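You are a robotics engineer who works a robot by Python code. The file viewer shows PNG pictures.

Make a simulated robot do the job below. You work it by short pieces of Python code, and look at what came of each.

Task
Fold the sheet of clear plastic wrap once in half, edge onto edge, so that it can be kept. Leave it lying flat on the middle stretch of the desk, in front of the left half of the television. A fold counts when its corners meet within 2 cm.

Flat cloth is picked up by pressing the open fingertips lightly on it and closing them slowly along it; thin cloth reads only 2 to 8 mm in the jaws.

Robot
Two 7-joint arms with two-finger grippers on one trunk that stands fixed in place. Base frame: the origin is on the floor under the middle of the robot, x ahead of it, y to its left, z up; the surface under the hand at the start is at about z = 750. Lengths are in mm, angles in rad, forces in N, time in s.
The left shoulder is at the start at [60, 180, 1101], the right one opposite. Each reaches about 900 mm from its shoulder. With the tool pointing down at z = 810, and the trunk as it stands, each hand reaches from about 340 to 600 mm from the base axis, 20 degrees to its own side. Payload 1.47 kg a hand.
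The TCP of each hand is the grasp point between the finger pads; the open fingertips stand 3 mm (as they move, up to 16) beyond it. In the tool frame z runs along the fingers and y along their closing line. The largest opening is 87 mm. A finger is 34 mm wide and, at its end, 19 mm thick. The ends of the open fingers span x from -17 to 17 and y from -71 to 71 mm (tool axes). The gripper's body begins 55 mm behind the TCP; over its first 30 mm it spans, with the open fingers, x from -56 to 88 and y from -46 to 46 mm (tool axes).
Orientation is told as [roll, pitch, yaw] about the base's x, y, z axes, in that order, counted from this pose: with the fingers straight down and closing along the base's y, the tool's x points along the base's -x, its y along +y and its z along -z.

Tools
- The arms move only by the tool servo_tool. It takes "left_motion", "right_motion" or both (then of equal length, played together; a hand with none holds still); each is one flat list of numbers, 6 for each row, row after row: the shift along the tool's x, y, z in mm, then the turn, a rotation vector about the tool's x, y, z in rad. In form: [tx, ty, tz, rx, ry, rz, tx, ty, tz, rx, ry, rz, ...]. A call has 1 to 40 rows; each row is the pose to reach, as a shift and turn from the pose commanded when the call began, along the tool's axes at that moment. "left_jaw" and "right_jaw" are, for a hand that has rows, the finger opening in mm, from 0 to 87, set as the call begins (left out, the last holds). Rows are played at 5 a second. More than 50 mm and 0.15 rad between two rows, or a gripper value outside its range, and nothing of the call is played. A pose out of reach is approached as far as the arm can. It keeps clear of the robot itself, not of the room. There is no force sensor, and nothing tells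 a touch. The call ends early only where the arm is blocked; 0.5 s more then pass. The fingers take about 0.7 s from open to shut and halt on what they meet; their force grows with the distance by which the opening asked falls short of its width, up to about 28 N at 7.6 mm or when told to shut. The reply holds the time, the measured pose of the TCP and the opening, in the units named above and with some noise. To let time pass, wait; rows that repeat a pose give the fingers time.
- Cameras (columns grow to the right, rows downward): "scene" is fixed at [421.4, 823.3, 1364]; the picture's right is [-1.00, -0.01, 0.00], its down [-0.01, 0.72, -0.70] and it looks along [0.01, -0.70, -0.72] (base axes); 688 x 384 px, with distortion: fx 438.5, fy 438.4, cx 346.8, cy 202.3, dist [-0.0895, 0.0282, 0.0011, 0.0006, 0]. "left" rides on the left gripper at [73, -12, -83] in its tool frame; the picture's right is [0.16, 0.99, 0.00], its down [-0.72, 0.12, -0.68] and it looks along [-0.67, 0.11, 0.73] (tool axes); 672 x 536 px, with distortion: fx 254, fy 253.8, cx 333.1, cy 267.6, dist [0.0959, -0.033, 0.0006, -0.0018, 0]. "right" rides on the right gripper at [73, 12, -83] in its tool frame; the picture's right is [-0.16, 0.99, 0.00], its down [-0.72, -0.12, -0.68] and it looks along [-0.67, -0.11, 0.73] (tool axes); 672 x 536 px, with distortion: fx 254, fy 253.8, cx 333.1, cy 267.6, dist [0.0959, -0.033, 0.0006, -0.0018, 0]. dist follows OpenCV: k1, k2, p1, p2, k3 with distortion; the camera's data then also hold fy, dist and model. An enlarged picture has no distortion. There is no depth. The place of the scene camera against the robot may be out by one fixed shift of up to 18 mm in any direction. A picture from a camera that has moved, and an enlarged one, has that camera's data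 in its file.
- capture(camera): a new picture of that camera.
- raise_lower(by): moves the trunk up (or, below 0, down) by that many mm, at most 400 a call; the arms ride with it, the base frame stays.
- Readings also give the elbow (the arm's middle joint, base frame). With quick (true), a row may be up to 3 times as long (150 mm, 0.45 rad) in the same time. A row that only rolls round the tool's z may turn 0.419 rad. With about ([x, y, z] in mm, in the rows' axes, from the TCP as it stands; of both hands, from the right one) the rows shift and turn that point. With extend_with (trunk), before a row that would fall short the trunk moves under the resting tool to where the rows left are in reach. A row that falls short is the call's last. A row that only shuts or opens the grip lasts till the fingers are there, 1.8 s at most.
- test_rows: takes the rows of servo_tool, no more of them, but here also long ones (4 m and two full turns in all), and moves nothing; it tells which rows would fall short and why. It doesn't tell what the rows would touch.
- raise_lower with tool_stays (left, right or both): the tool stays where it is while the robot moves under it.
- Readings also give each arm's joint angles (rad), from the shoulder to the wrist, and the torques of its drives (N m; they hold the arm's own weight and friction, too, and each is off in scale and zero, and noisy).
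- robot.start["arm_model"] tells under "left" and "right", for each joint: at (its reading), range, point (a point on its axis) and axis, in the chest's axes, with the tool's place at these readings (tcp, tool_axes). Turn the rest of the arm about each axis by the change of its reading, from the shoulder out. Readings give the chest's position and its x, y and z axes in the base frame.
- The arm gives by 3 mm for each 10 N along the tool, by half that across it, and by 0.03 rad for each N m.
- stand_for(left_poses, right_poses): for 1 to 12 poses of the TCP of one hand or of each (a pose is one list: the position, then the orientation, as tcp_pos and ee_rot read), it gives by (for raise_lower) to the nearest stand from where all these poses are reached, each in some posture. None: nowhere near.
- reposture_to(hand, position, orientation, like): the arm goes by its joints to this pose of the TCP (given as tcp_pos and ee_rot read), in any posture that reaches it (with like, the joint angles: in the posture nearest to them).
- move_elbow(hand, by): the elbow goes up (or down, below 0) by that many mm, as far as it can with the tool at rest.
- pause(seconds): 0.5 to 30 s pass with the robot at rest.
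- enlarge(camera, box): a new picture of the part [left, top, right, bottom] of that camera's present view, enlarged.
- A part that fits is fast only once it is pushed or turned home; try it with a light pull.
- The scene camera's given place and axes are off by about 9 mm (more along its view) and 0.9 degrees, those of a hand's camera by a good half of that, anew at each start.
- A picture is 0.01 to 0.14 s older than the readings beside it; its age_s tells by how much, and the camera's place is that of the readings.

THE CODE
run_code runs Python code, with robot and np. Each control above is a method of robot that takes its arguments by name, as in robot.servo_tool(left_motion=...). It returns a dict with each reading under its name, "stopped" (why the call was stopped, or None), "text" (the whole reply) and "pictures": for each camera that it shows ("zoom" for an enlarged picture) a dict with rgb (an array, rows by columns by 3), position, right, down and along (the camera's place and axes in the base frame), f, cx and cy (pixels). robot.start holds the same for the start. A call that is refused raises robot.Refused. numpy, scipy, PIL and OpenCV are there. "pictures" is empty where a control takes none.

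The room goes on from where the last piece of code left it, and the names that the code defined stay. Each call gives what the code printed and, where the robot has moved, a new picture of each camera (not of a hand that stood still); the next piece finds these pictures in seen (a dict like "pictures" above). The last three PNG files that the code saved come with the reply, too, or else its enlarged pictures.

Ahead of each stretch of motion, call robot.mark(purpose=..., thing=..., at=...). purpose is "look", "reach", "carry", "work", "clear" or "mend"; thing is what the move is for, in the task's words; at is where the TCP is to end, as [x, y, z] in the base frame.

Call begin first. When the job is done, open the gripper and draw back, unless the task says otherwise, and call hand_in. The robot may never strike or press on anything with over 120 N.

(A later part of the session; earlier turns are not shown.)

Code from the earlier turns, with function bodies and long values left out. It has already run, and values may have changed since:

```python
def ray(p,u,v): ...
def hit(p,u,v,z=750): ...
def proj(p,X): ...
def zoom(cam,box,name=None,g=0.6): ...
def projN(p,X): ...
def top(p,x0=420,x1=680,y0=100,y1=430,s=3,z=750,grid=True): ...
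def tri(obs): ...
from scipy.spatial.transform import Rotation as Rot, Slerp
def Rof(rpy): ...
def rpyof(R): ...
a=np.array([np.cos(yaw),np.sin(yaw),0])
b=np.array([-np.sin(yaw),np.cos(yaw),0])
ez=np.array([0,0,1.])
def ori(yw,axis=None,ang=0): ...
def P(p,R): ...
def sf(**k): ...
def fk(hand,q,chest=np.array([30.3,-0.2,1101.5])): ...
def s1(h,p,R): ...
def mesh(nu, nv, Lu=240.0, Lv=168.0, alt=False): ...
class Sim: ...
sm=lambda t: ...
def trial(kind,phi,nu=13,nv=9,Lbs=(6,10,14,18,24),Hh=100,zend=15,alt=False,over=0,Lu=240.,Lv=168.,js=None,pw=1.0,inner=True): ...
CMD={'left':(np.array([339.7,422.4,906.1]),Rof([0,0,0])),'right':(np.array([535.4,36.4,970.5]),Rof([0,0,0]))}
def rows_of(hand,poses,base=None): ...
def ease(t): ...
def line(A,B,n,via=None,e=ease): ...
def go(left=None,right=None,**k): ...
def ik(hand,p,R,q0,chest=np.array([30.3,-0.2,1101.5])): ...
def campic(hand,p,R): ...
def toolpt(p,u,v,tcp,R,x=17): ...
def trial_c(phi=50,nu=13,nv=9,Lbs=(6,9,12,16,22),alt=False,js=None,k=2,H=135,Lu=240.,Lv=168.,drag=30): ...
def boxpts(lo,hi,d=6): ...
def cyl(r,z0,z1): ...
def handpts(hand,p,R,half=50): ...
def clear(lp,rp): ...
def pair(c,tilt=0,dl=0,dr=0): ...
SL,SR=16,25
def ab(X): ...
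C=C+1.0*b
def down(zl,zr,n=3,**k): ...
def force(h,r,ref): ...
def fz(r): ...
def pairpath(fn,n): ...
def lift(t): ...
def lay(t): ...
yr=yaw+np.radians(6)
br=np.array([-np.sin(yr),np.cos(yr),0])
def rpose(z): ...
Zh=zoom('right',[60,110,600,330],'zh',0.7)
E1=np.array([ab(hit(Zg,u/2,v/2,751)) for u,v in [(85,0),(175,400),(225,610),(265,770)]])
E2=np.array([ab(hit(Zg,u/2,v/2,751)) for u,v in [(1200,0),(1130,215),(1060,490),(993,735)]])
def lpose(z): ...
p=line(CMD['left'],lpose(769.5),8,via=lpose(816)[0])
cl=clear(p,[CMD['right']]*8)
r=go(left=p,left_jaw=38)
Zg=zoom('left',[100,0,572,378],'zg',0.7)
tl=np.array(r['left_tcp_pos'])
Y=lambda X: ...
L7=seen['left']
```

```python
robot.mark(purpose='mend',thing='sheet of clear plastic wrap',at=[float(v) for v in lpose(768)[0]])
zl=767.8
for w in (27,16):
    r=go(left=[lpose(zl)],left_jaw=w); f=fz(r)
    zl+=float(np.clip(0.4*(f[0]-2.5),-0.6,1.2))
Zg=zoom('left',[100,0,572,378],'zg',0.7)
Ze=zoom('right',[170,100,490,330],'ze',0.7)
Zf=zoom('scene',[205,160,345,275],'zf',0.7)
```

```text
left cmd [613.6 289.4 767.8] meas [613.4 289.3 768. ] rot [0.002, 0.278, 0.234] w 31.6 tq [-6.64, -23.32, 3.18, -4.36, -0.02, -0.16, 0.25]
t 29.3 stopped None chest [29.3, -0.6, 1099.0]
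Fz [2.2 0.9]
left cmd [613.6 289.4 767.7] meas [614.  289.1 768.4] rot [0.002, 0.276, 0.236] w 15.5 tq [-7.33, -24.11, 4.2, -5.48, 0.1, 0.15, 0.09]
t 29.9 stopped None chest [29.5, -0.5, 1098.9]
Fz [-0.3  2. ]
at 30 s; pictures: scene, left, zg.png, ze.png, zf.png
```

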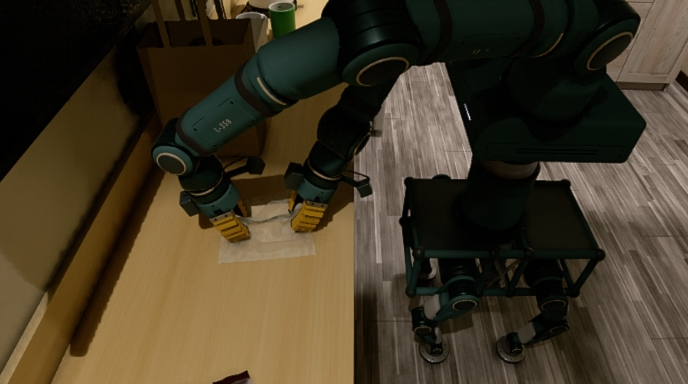

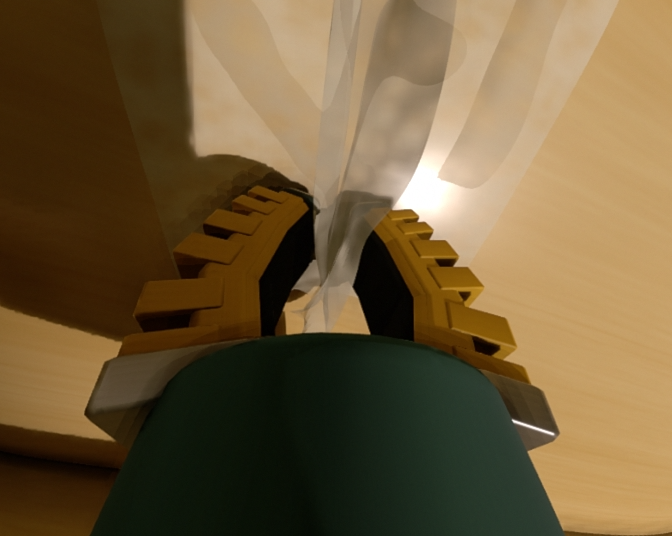

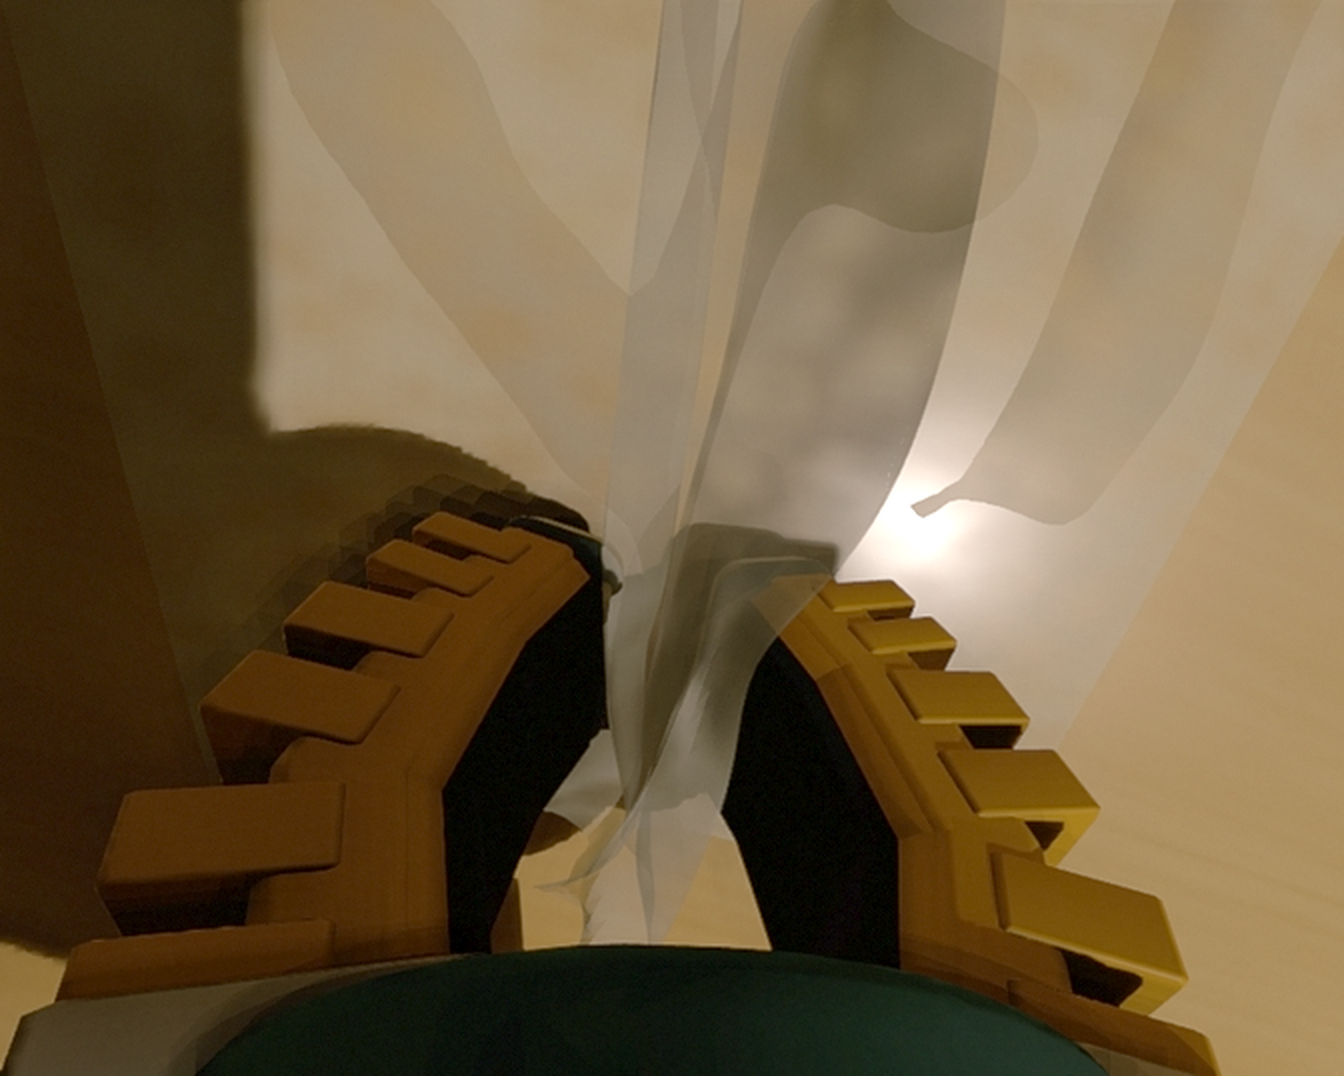

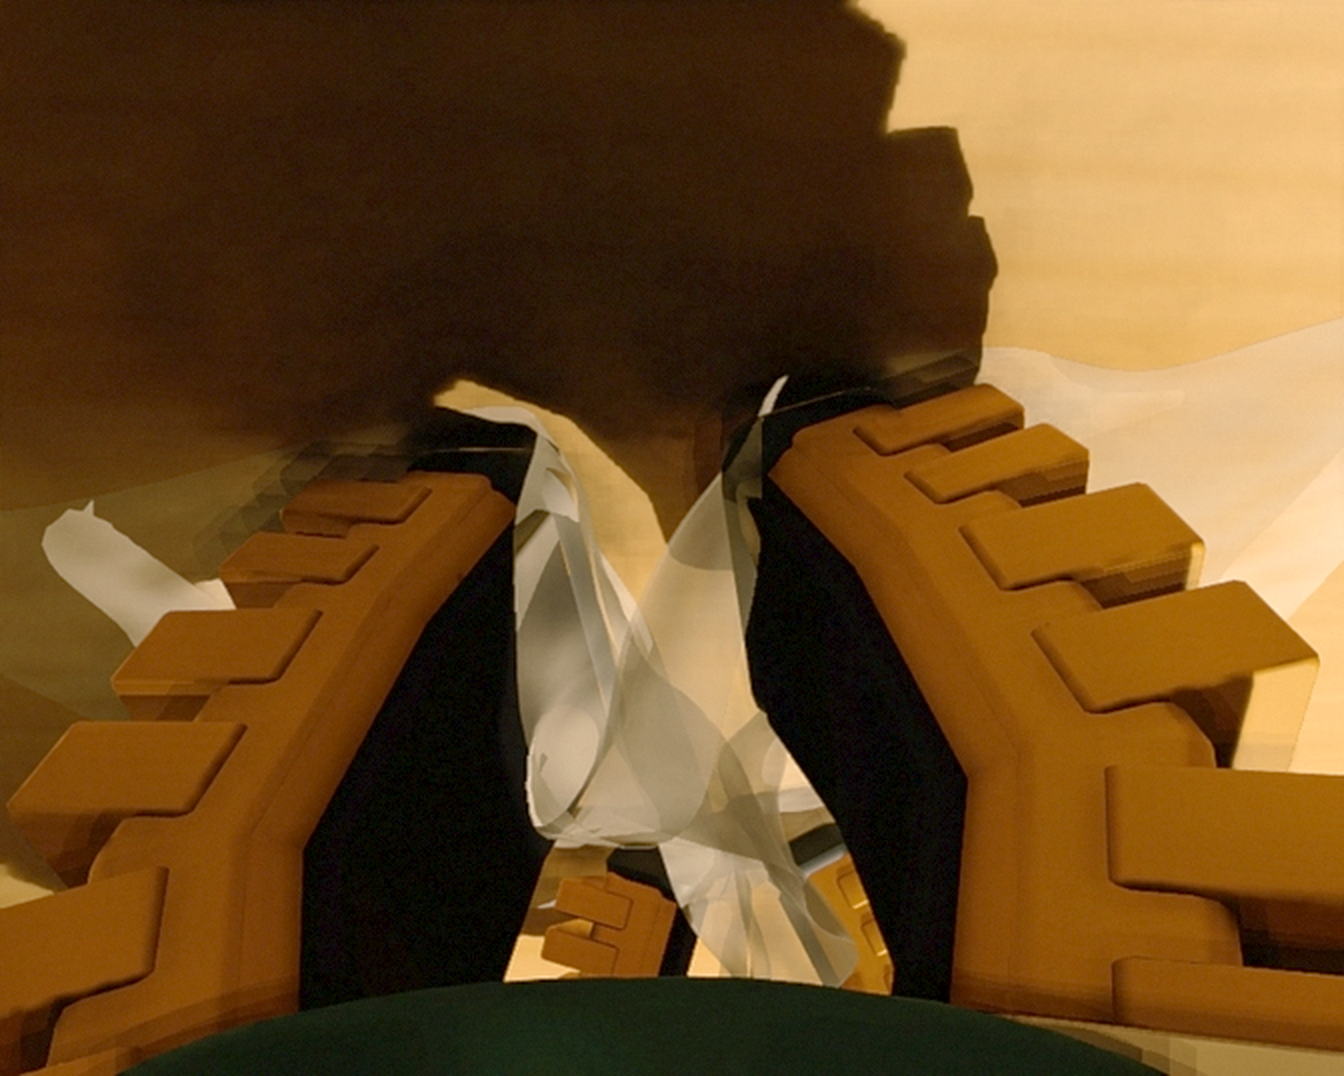

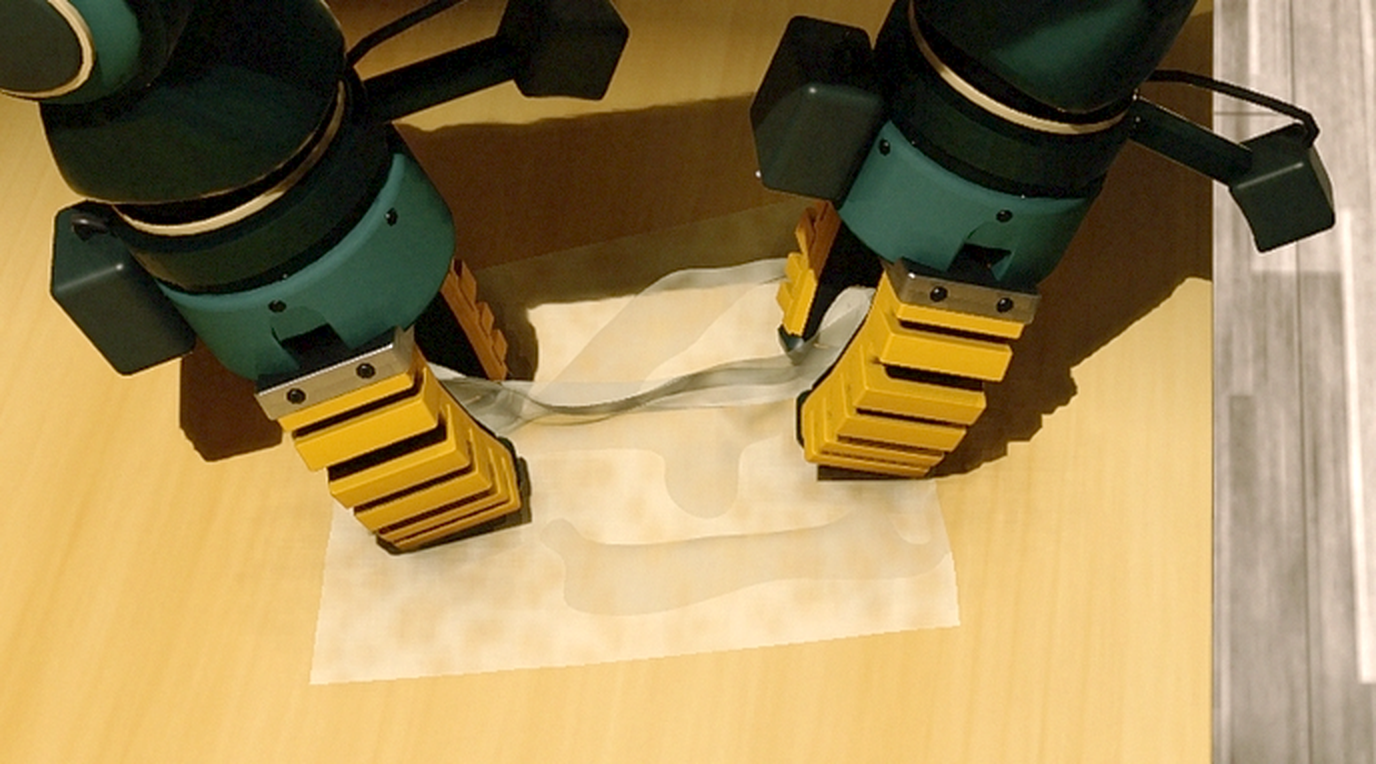

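```python
r=go(left=[lpose(767.7)],right=[rpose(768.3)],left_jaw=0,right_jaw=0); f=fz(r)
Zg=zoom('left',[60,0,640,378],'zg',0.7)
Ze=zoom('right',[60,110,620,330],'ze',0.7)
Zf=zoom('scene',[205,160,345,275],'zf',0.7)
```

```text
left cmd [613.6 289.4 767.7] meas [613.9 288.8 768.2] rot [0.001, 0.274, 0.231] w 1.9 tq [-7.06, -23.55, 3.78, -4.37, 0.09, 0.13, 0.15]
right cmd [499.8 264.8 768.3] meas [498.6 264.8 769.1] rot [0.002, -0.438, 0.234] w 0.9 tq [-6.27, -22.49, -2.69, -4.2, -0.15, -0.21, -0.25]
t 35.5 stopped None chest [29.4, -0.6, 1099.0]
Fz [1.3 1.9]
at 36 s; pictures: scene, right, left, zg.png, ze.png, zf.png
```

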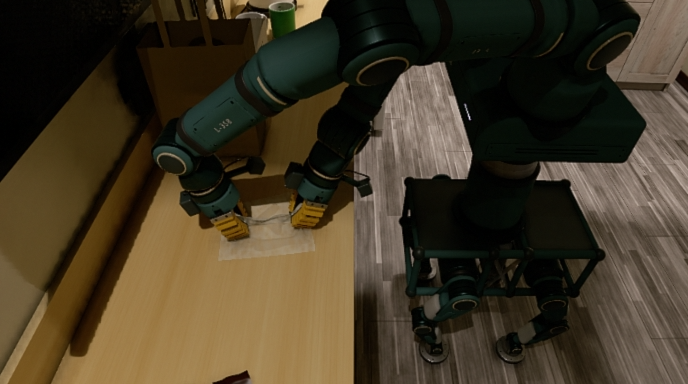

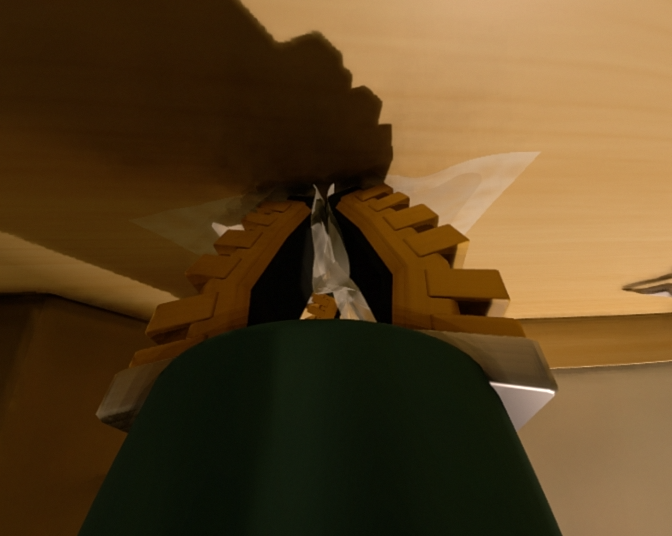

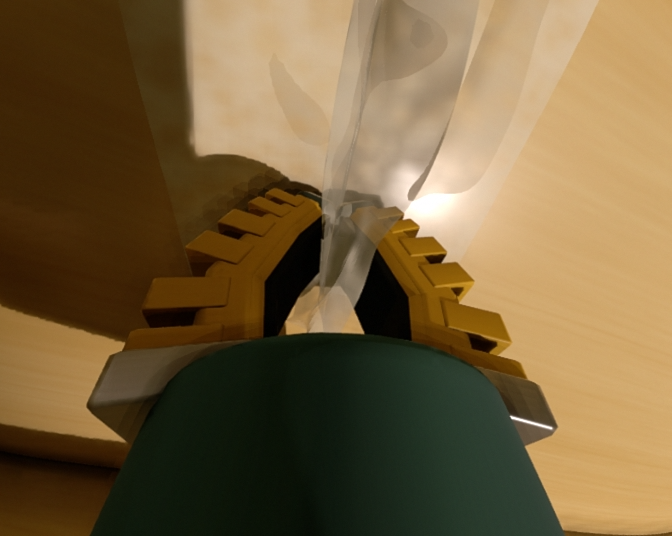

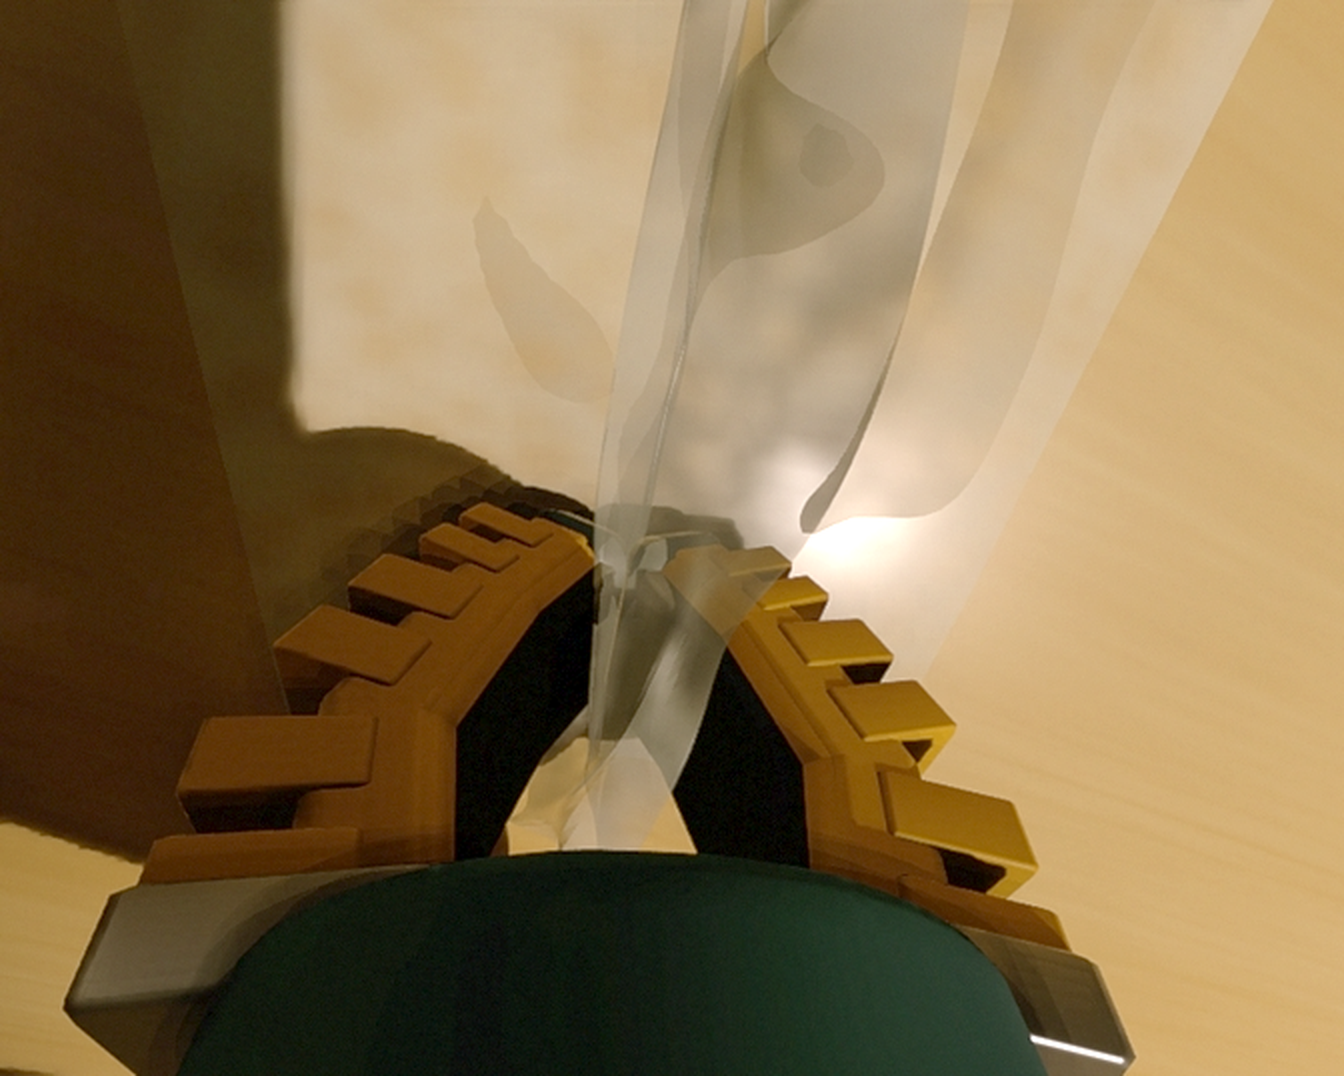

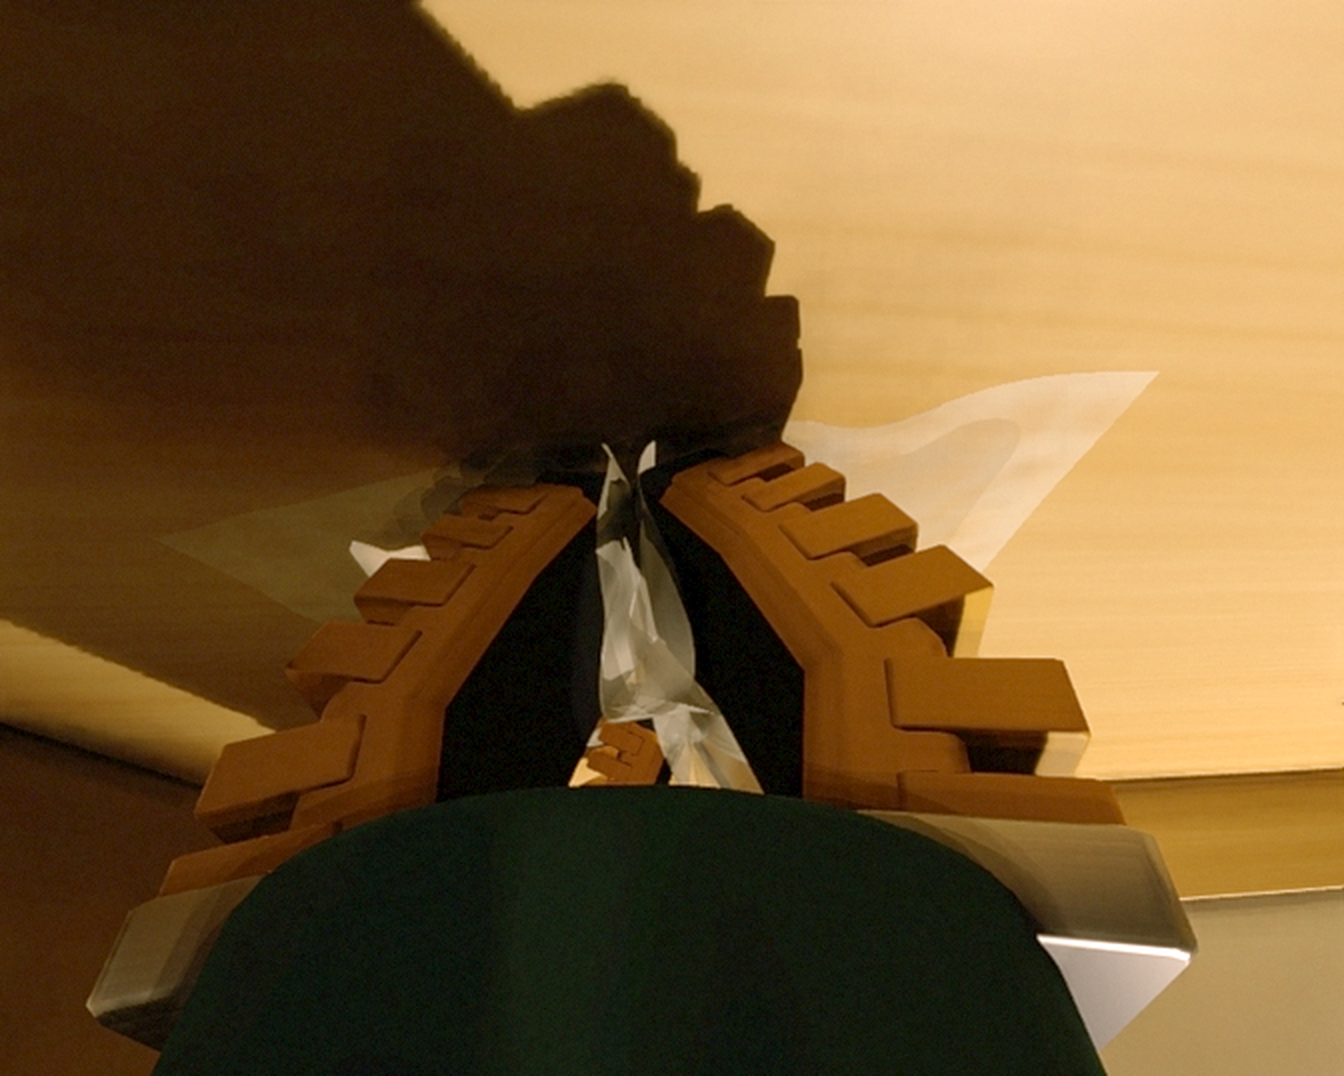

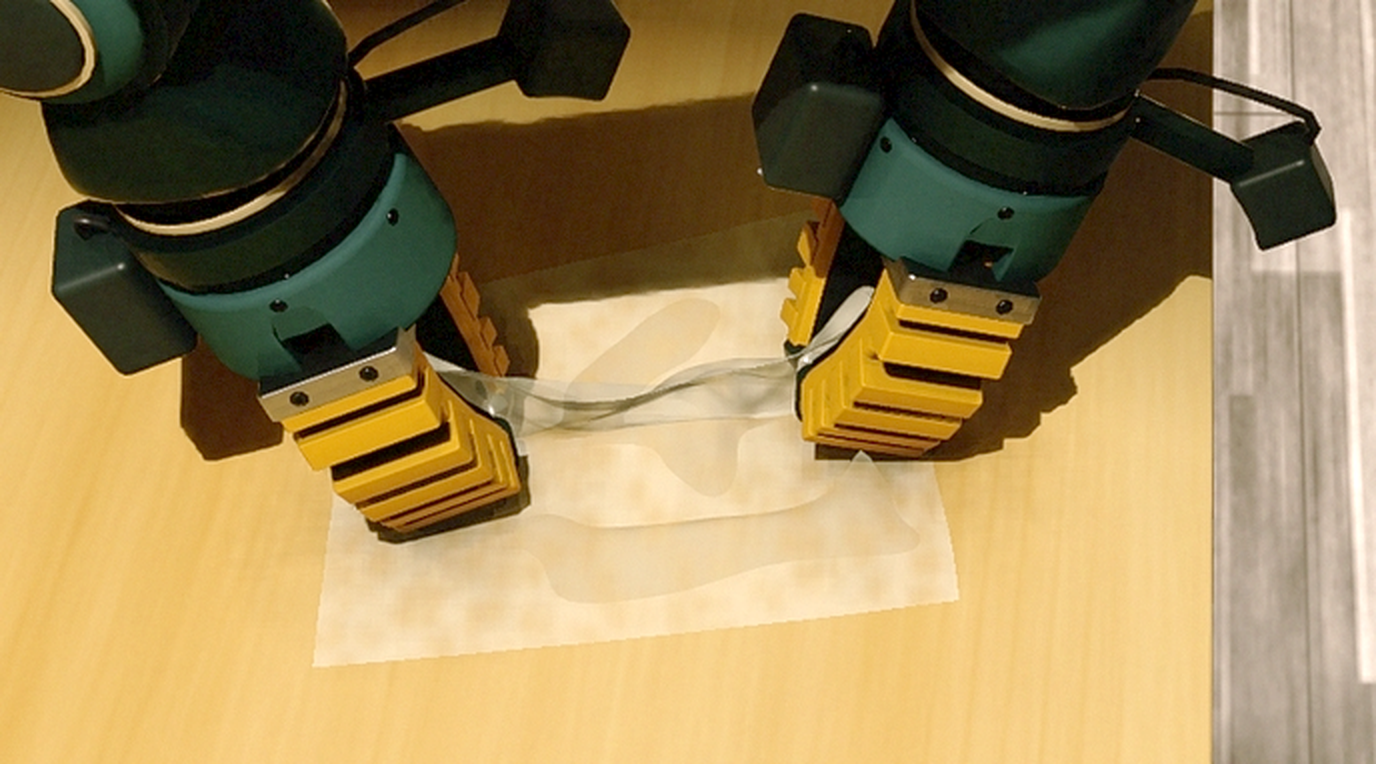

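```python
print('near',Y(hit(Ze,158/2,541/2,751)),Y(hit(Ze,1160/2,372/2,751)),Y(np.array(r['right_tcp_pos'])))
print('far',[Y(hit(Zg,u/2,v/2,751)) for u,v in [(285,700),(930,675)]])
GL=(CMD['left'][0]+[0,0,0.4],CMD['left'][1]); GR=(CMD['right'][0]+[-0.3,0,0.8],CMD['right'][1]); M0=(GL[0]+GR[0])/2
ar=np.cross(br,ez)
def rig(d,dyaw=0,tilt=0):
    T=Rot.from_rotvec(ez*np.radians(dyaw)).as_matrix()@Rot.from_rotvec(ar*np.radians(tilt)).as_matrix()
    return (M0+d+T@(GL[0]-M0),T@GL[1]),(M0+d+T@(GR[0]-M0),T@GR[1])
def rigpath(fn,n,e=ease):
    ps=[rig(*fn(float(e(k/n)))) for k in range(1,n+1)]; return [p[0] for p in ps],[p[1] for p in ps]
ey=np.array([0,1.,0]); ex=np.array([1.,0,0])
def lift(t): return (ey*105*t**2.0-ex*8*t+ez*85*(1-(1-t)**1.8),-8*t,0)
ll,lr=rigpath(lift,14)
def lay(t): return (ey*(105-90*t)-ex*(8-8*t)+ez*(85-70*t**1.2),-8,40*t)
l2,l2r=rigpath(lay,14)
print(clear(ll+l2,lr+l2r).min(0))
tr=robot.test_rows(left_motion=rows_of('left',ll+l2),right_motion=rows_of('right',lr+l2r))['text']; print(tr)
if 'every row' in tr:
    robot.mark(purpose='work',thing='sheet of clear plastic wrap',at=[float(v) for v in ll[-1][0]])
    r=go(left=ll,right=lr)
    Ze=zoom('right',[130,30,560,330],'ze',0.7)
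    Zf=zoom('scene',[180,170,360,320],'zf',0.7)
```

```text
near [-138.2  -77.4] [-142.1   74.5] [-117.     2.5]
far [array([ 22., -66.]), array([-1.7, 68.4])]
[ 21.3  29.4 131.  736.5 737.3]
every row is in reach
left cmd [606.8 386.4 853.1] meas [606.6 387.8 850.6] rot [-0.003, 0.279, 0.091] w 1.9 tq [-6.95, -25.1, 4.74, -4.54, 0.1, 0.26, 0.22]
right cmd [490.4 377.8 854.1] meas [490.4 377.8 854. ] rot [-0.001, -0.435, 0.095] w 1.1 tq [-5.86, -26.77, -3.3, -6.84, -0.45, -0.24, -0.2]
t 39.2 stopped None chest [29.7, -0.3, 1099.2]
at 40 s; pictures: scene, right, left, ze.png, zf.png
```

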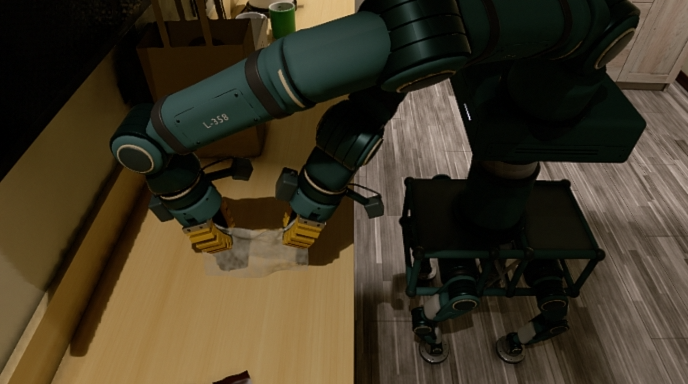

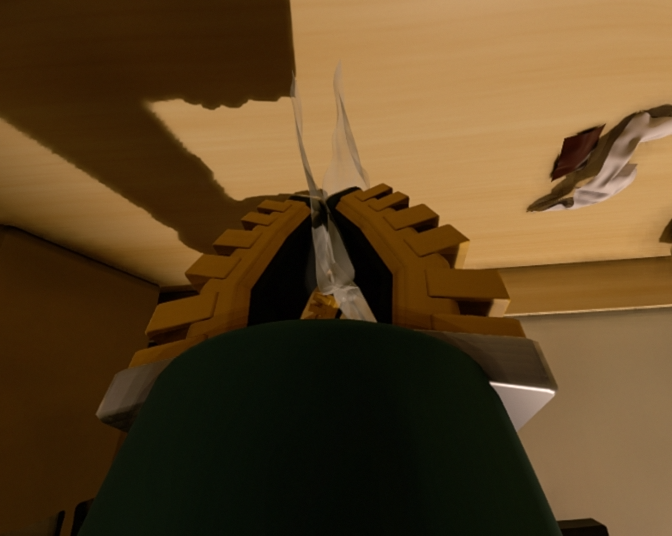

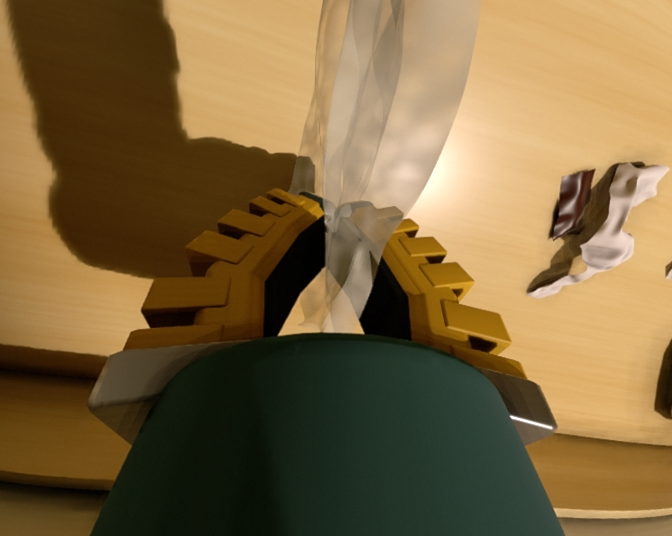

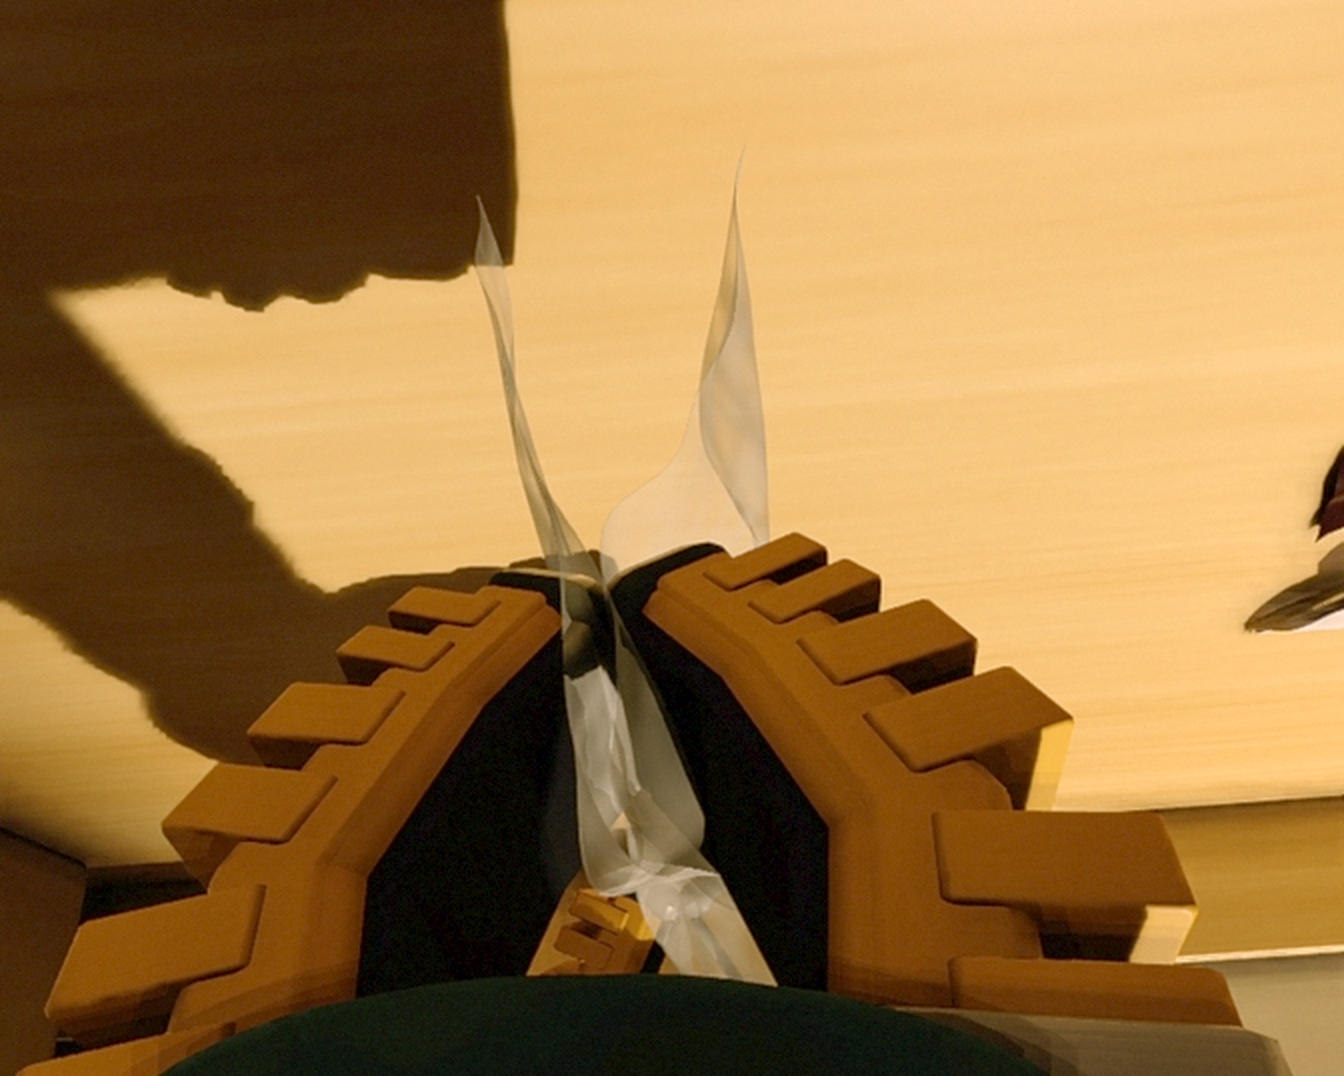

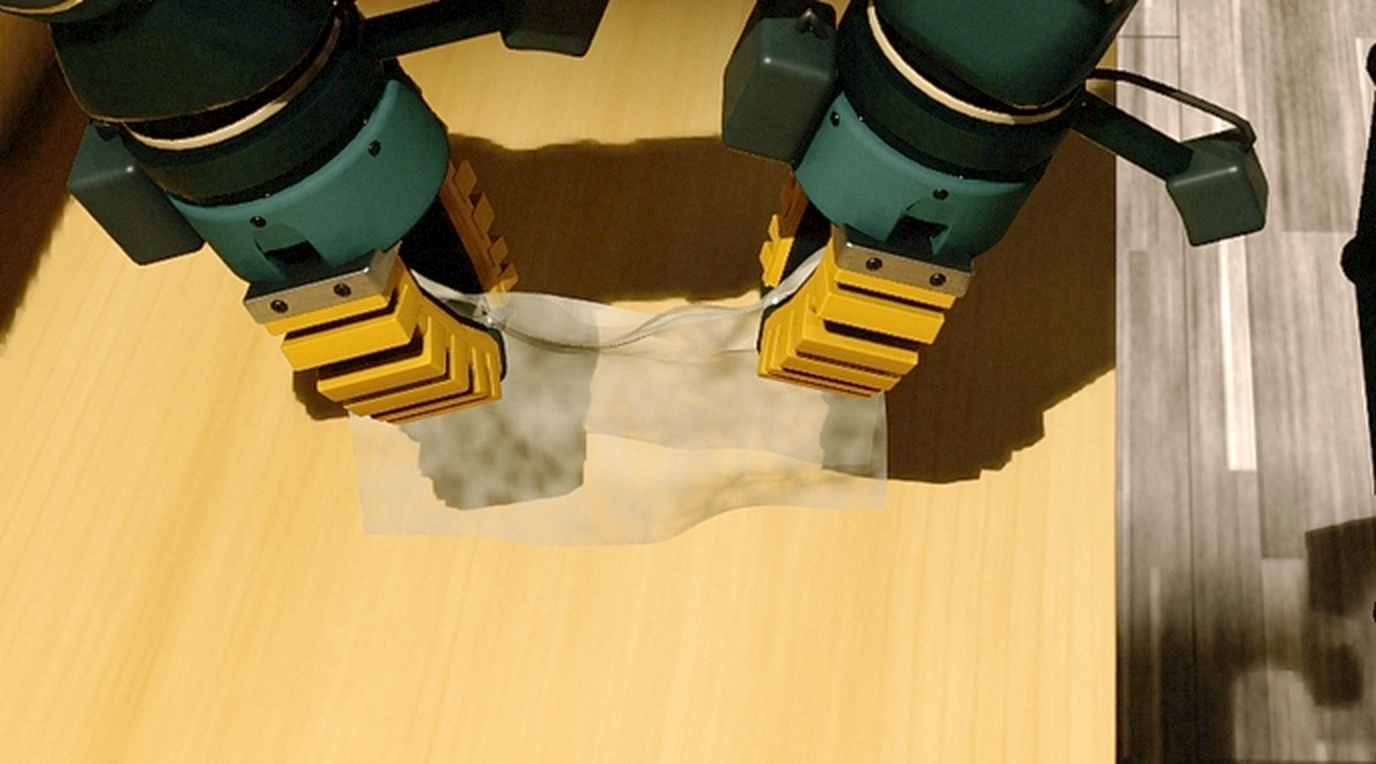

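```python
def lay(t): return (ey*(105-102*t)-ex*(8-6*t)+ez*(85-69*t**1.2),-8,35*t)
l2,l2r=rigpath(lay,15)
print(clear(l2,l2r).min(0))
tr=robot.test_rows(left_motion=rows_of('left',l2),right_motion=rows_of('right',l2r))['text']; print(tr)
if 'every row' in tr:
    robot.mark(purpose='carry',thing='sheet of clear plastic wrap',at=[float(v) for v in l2[-1][0]])
    r=go(left=l2,right=l2r)
    Ze=zoom('right',[200,80,672,380],'ze',0.7)
    Zf=zoom('scene',[190,170,350,300],'zf',0.7)
```

```text
[ 21.3  30.8 129.  740.  740.7]
every row is in reach
left cmd [612.7 284.8 783.5] meas [613.4 284.8 784.3] rot [0.626, 0.231, 0.258] w 1.9 tq [-7.32, -24.94, 2.98, -5.07, -0.37, 0.59, 0.08]
right cmd [496.4 275.3 785.7] meas [495.6 274.5 785.3] rot [0.656, -0.354, -0.166] w 1.1 tq [-7.48, -22.87, 1.51, -4.62, -0.24, -0.83, -0.25]
t 43.3 stopped None chest [29.8, -0.4, 1099.2]
at 44 s; pictures: scene, right, left, ze.png, zf.png
```

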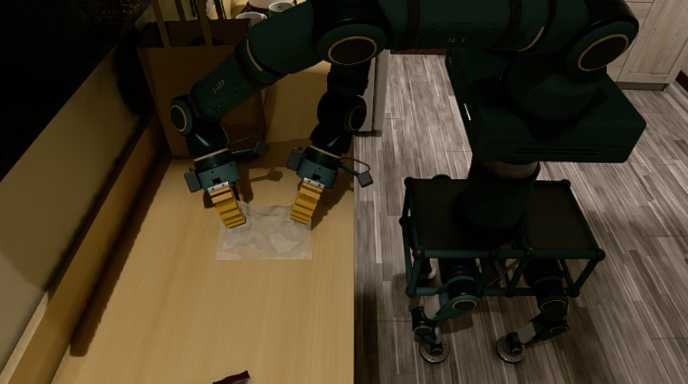

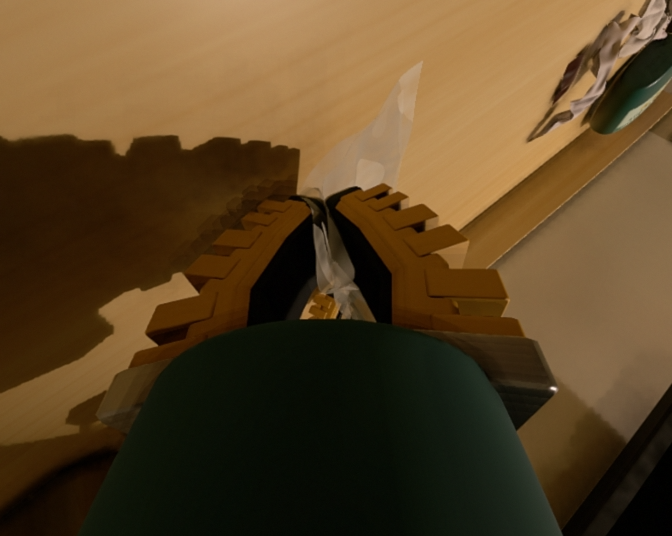

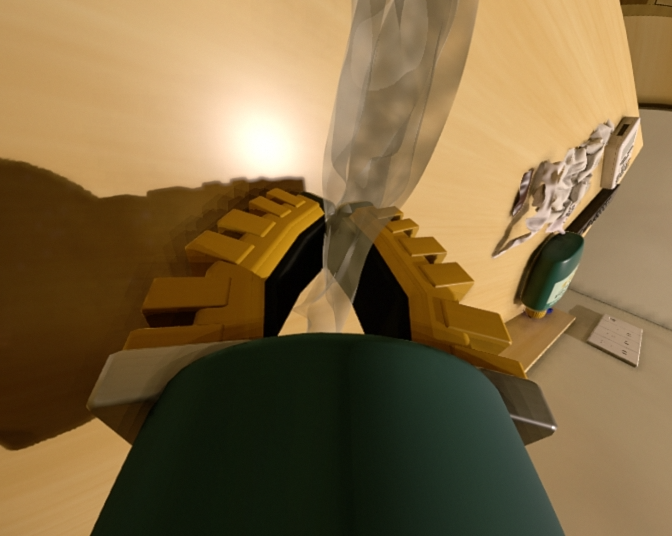

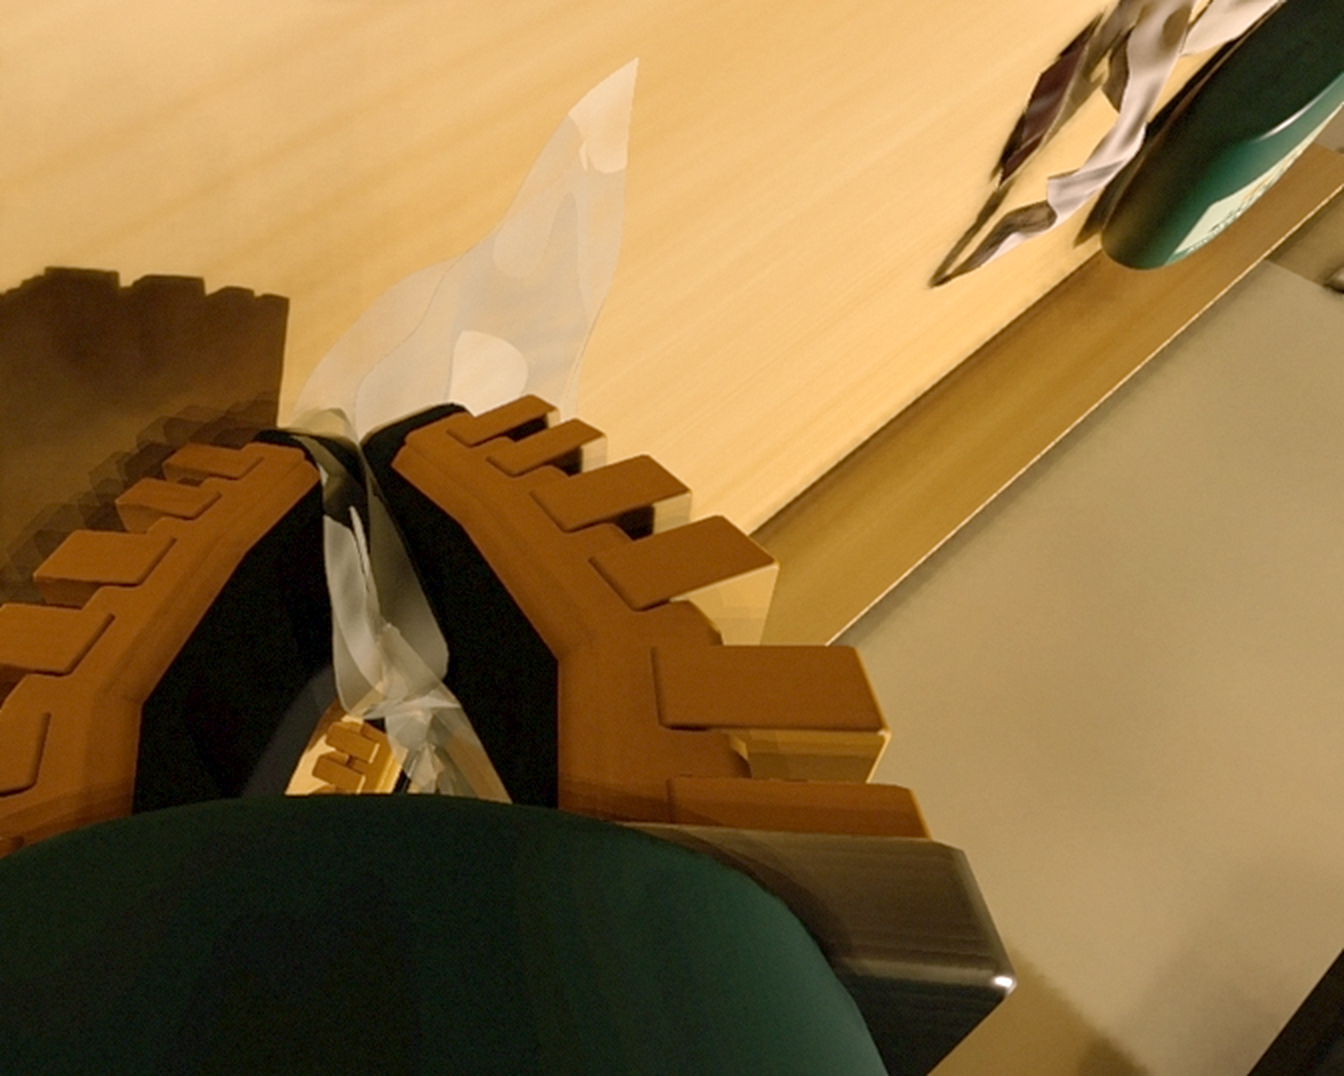

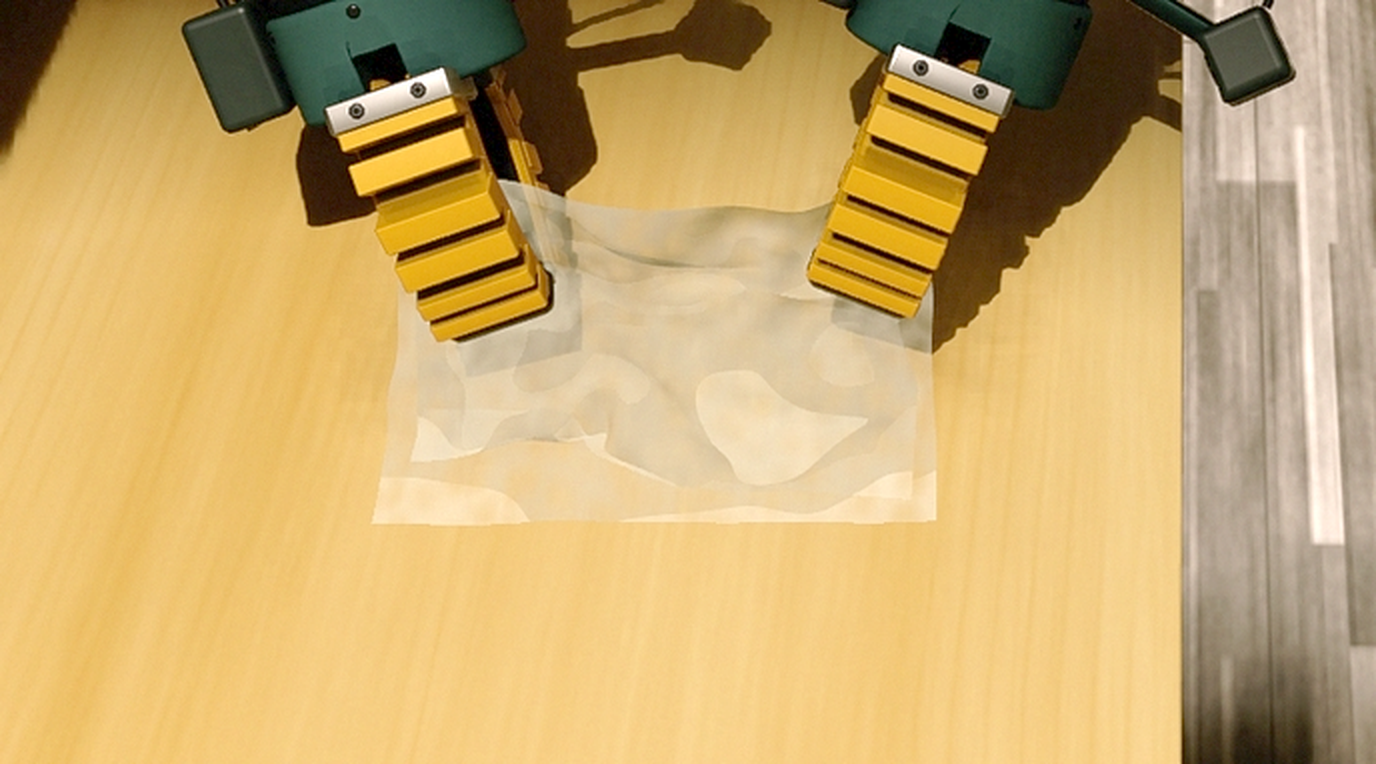

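```python
Zf=zoom('scene',[208,200,322,264],'zf',1.3)
Zg=zoom('left',[280,0,520,300],'zg',1.0)
Ze=zoom('right',[280,50,450,210],'ze',1.3)
```

```text
at 44 s; pictures: zf.png, zg.png, ze.png
```

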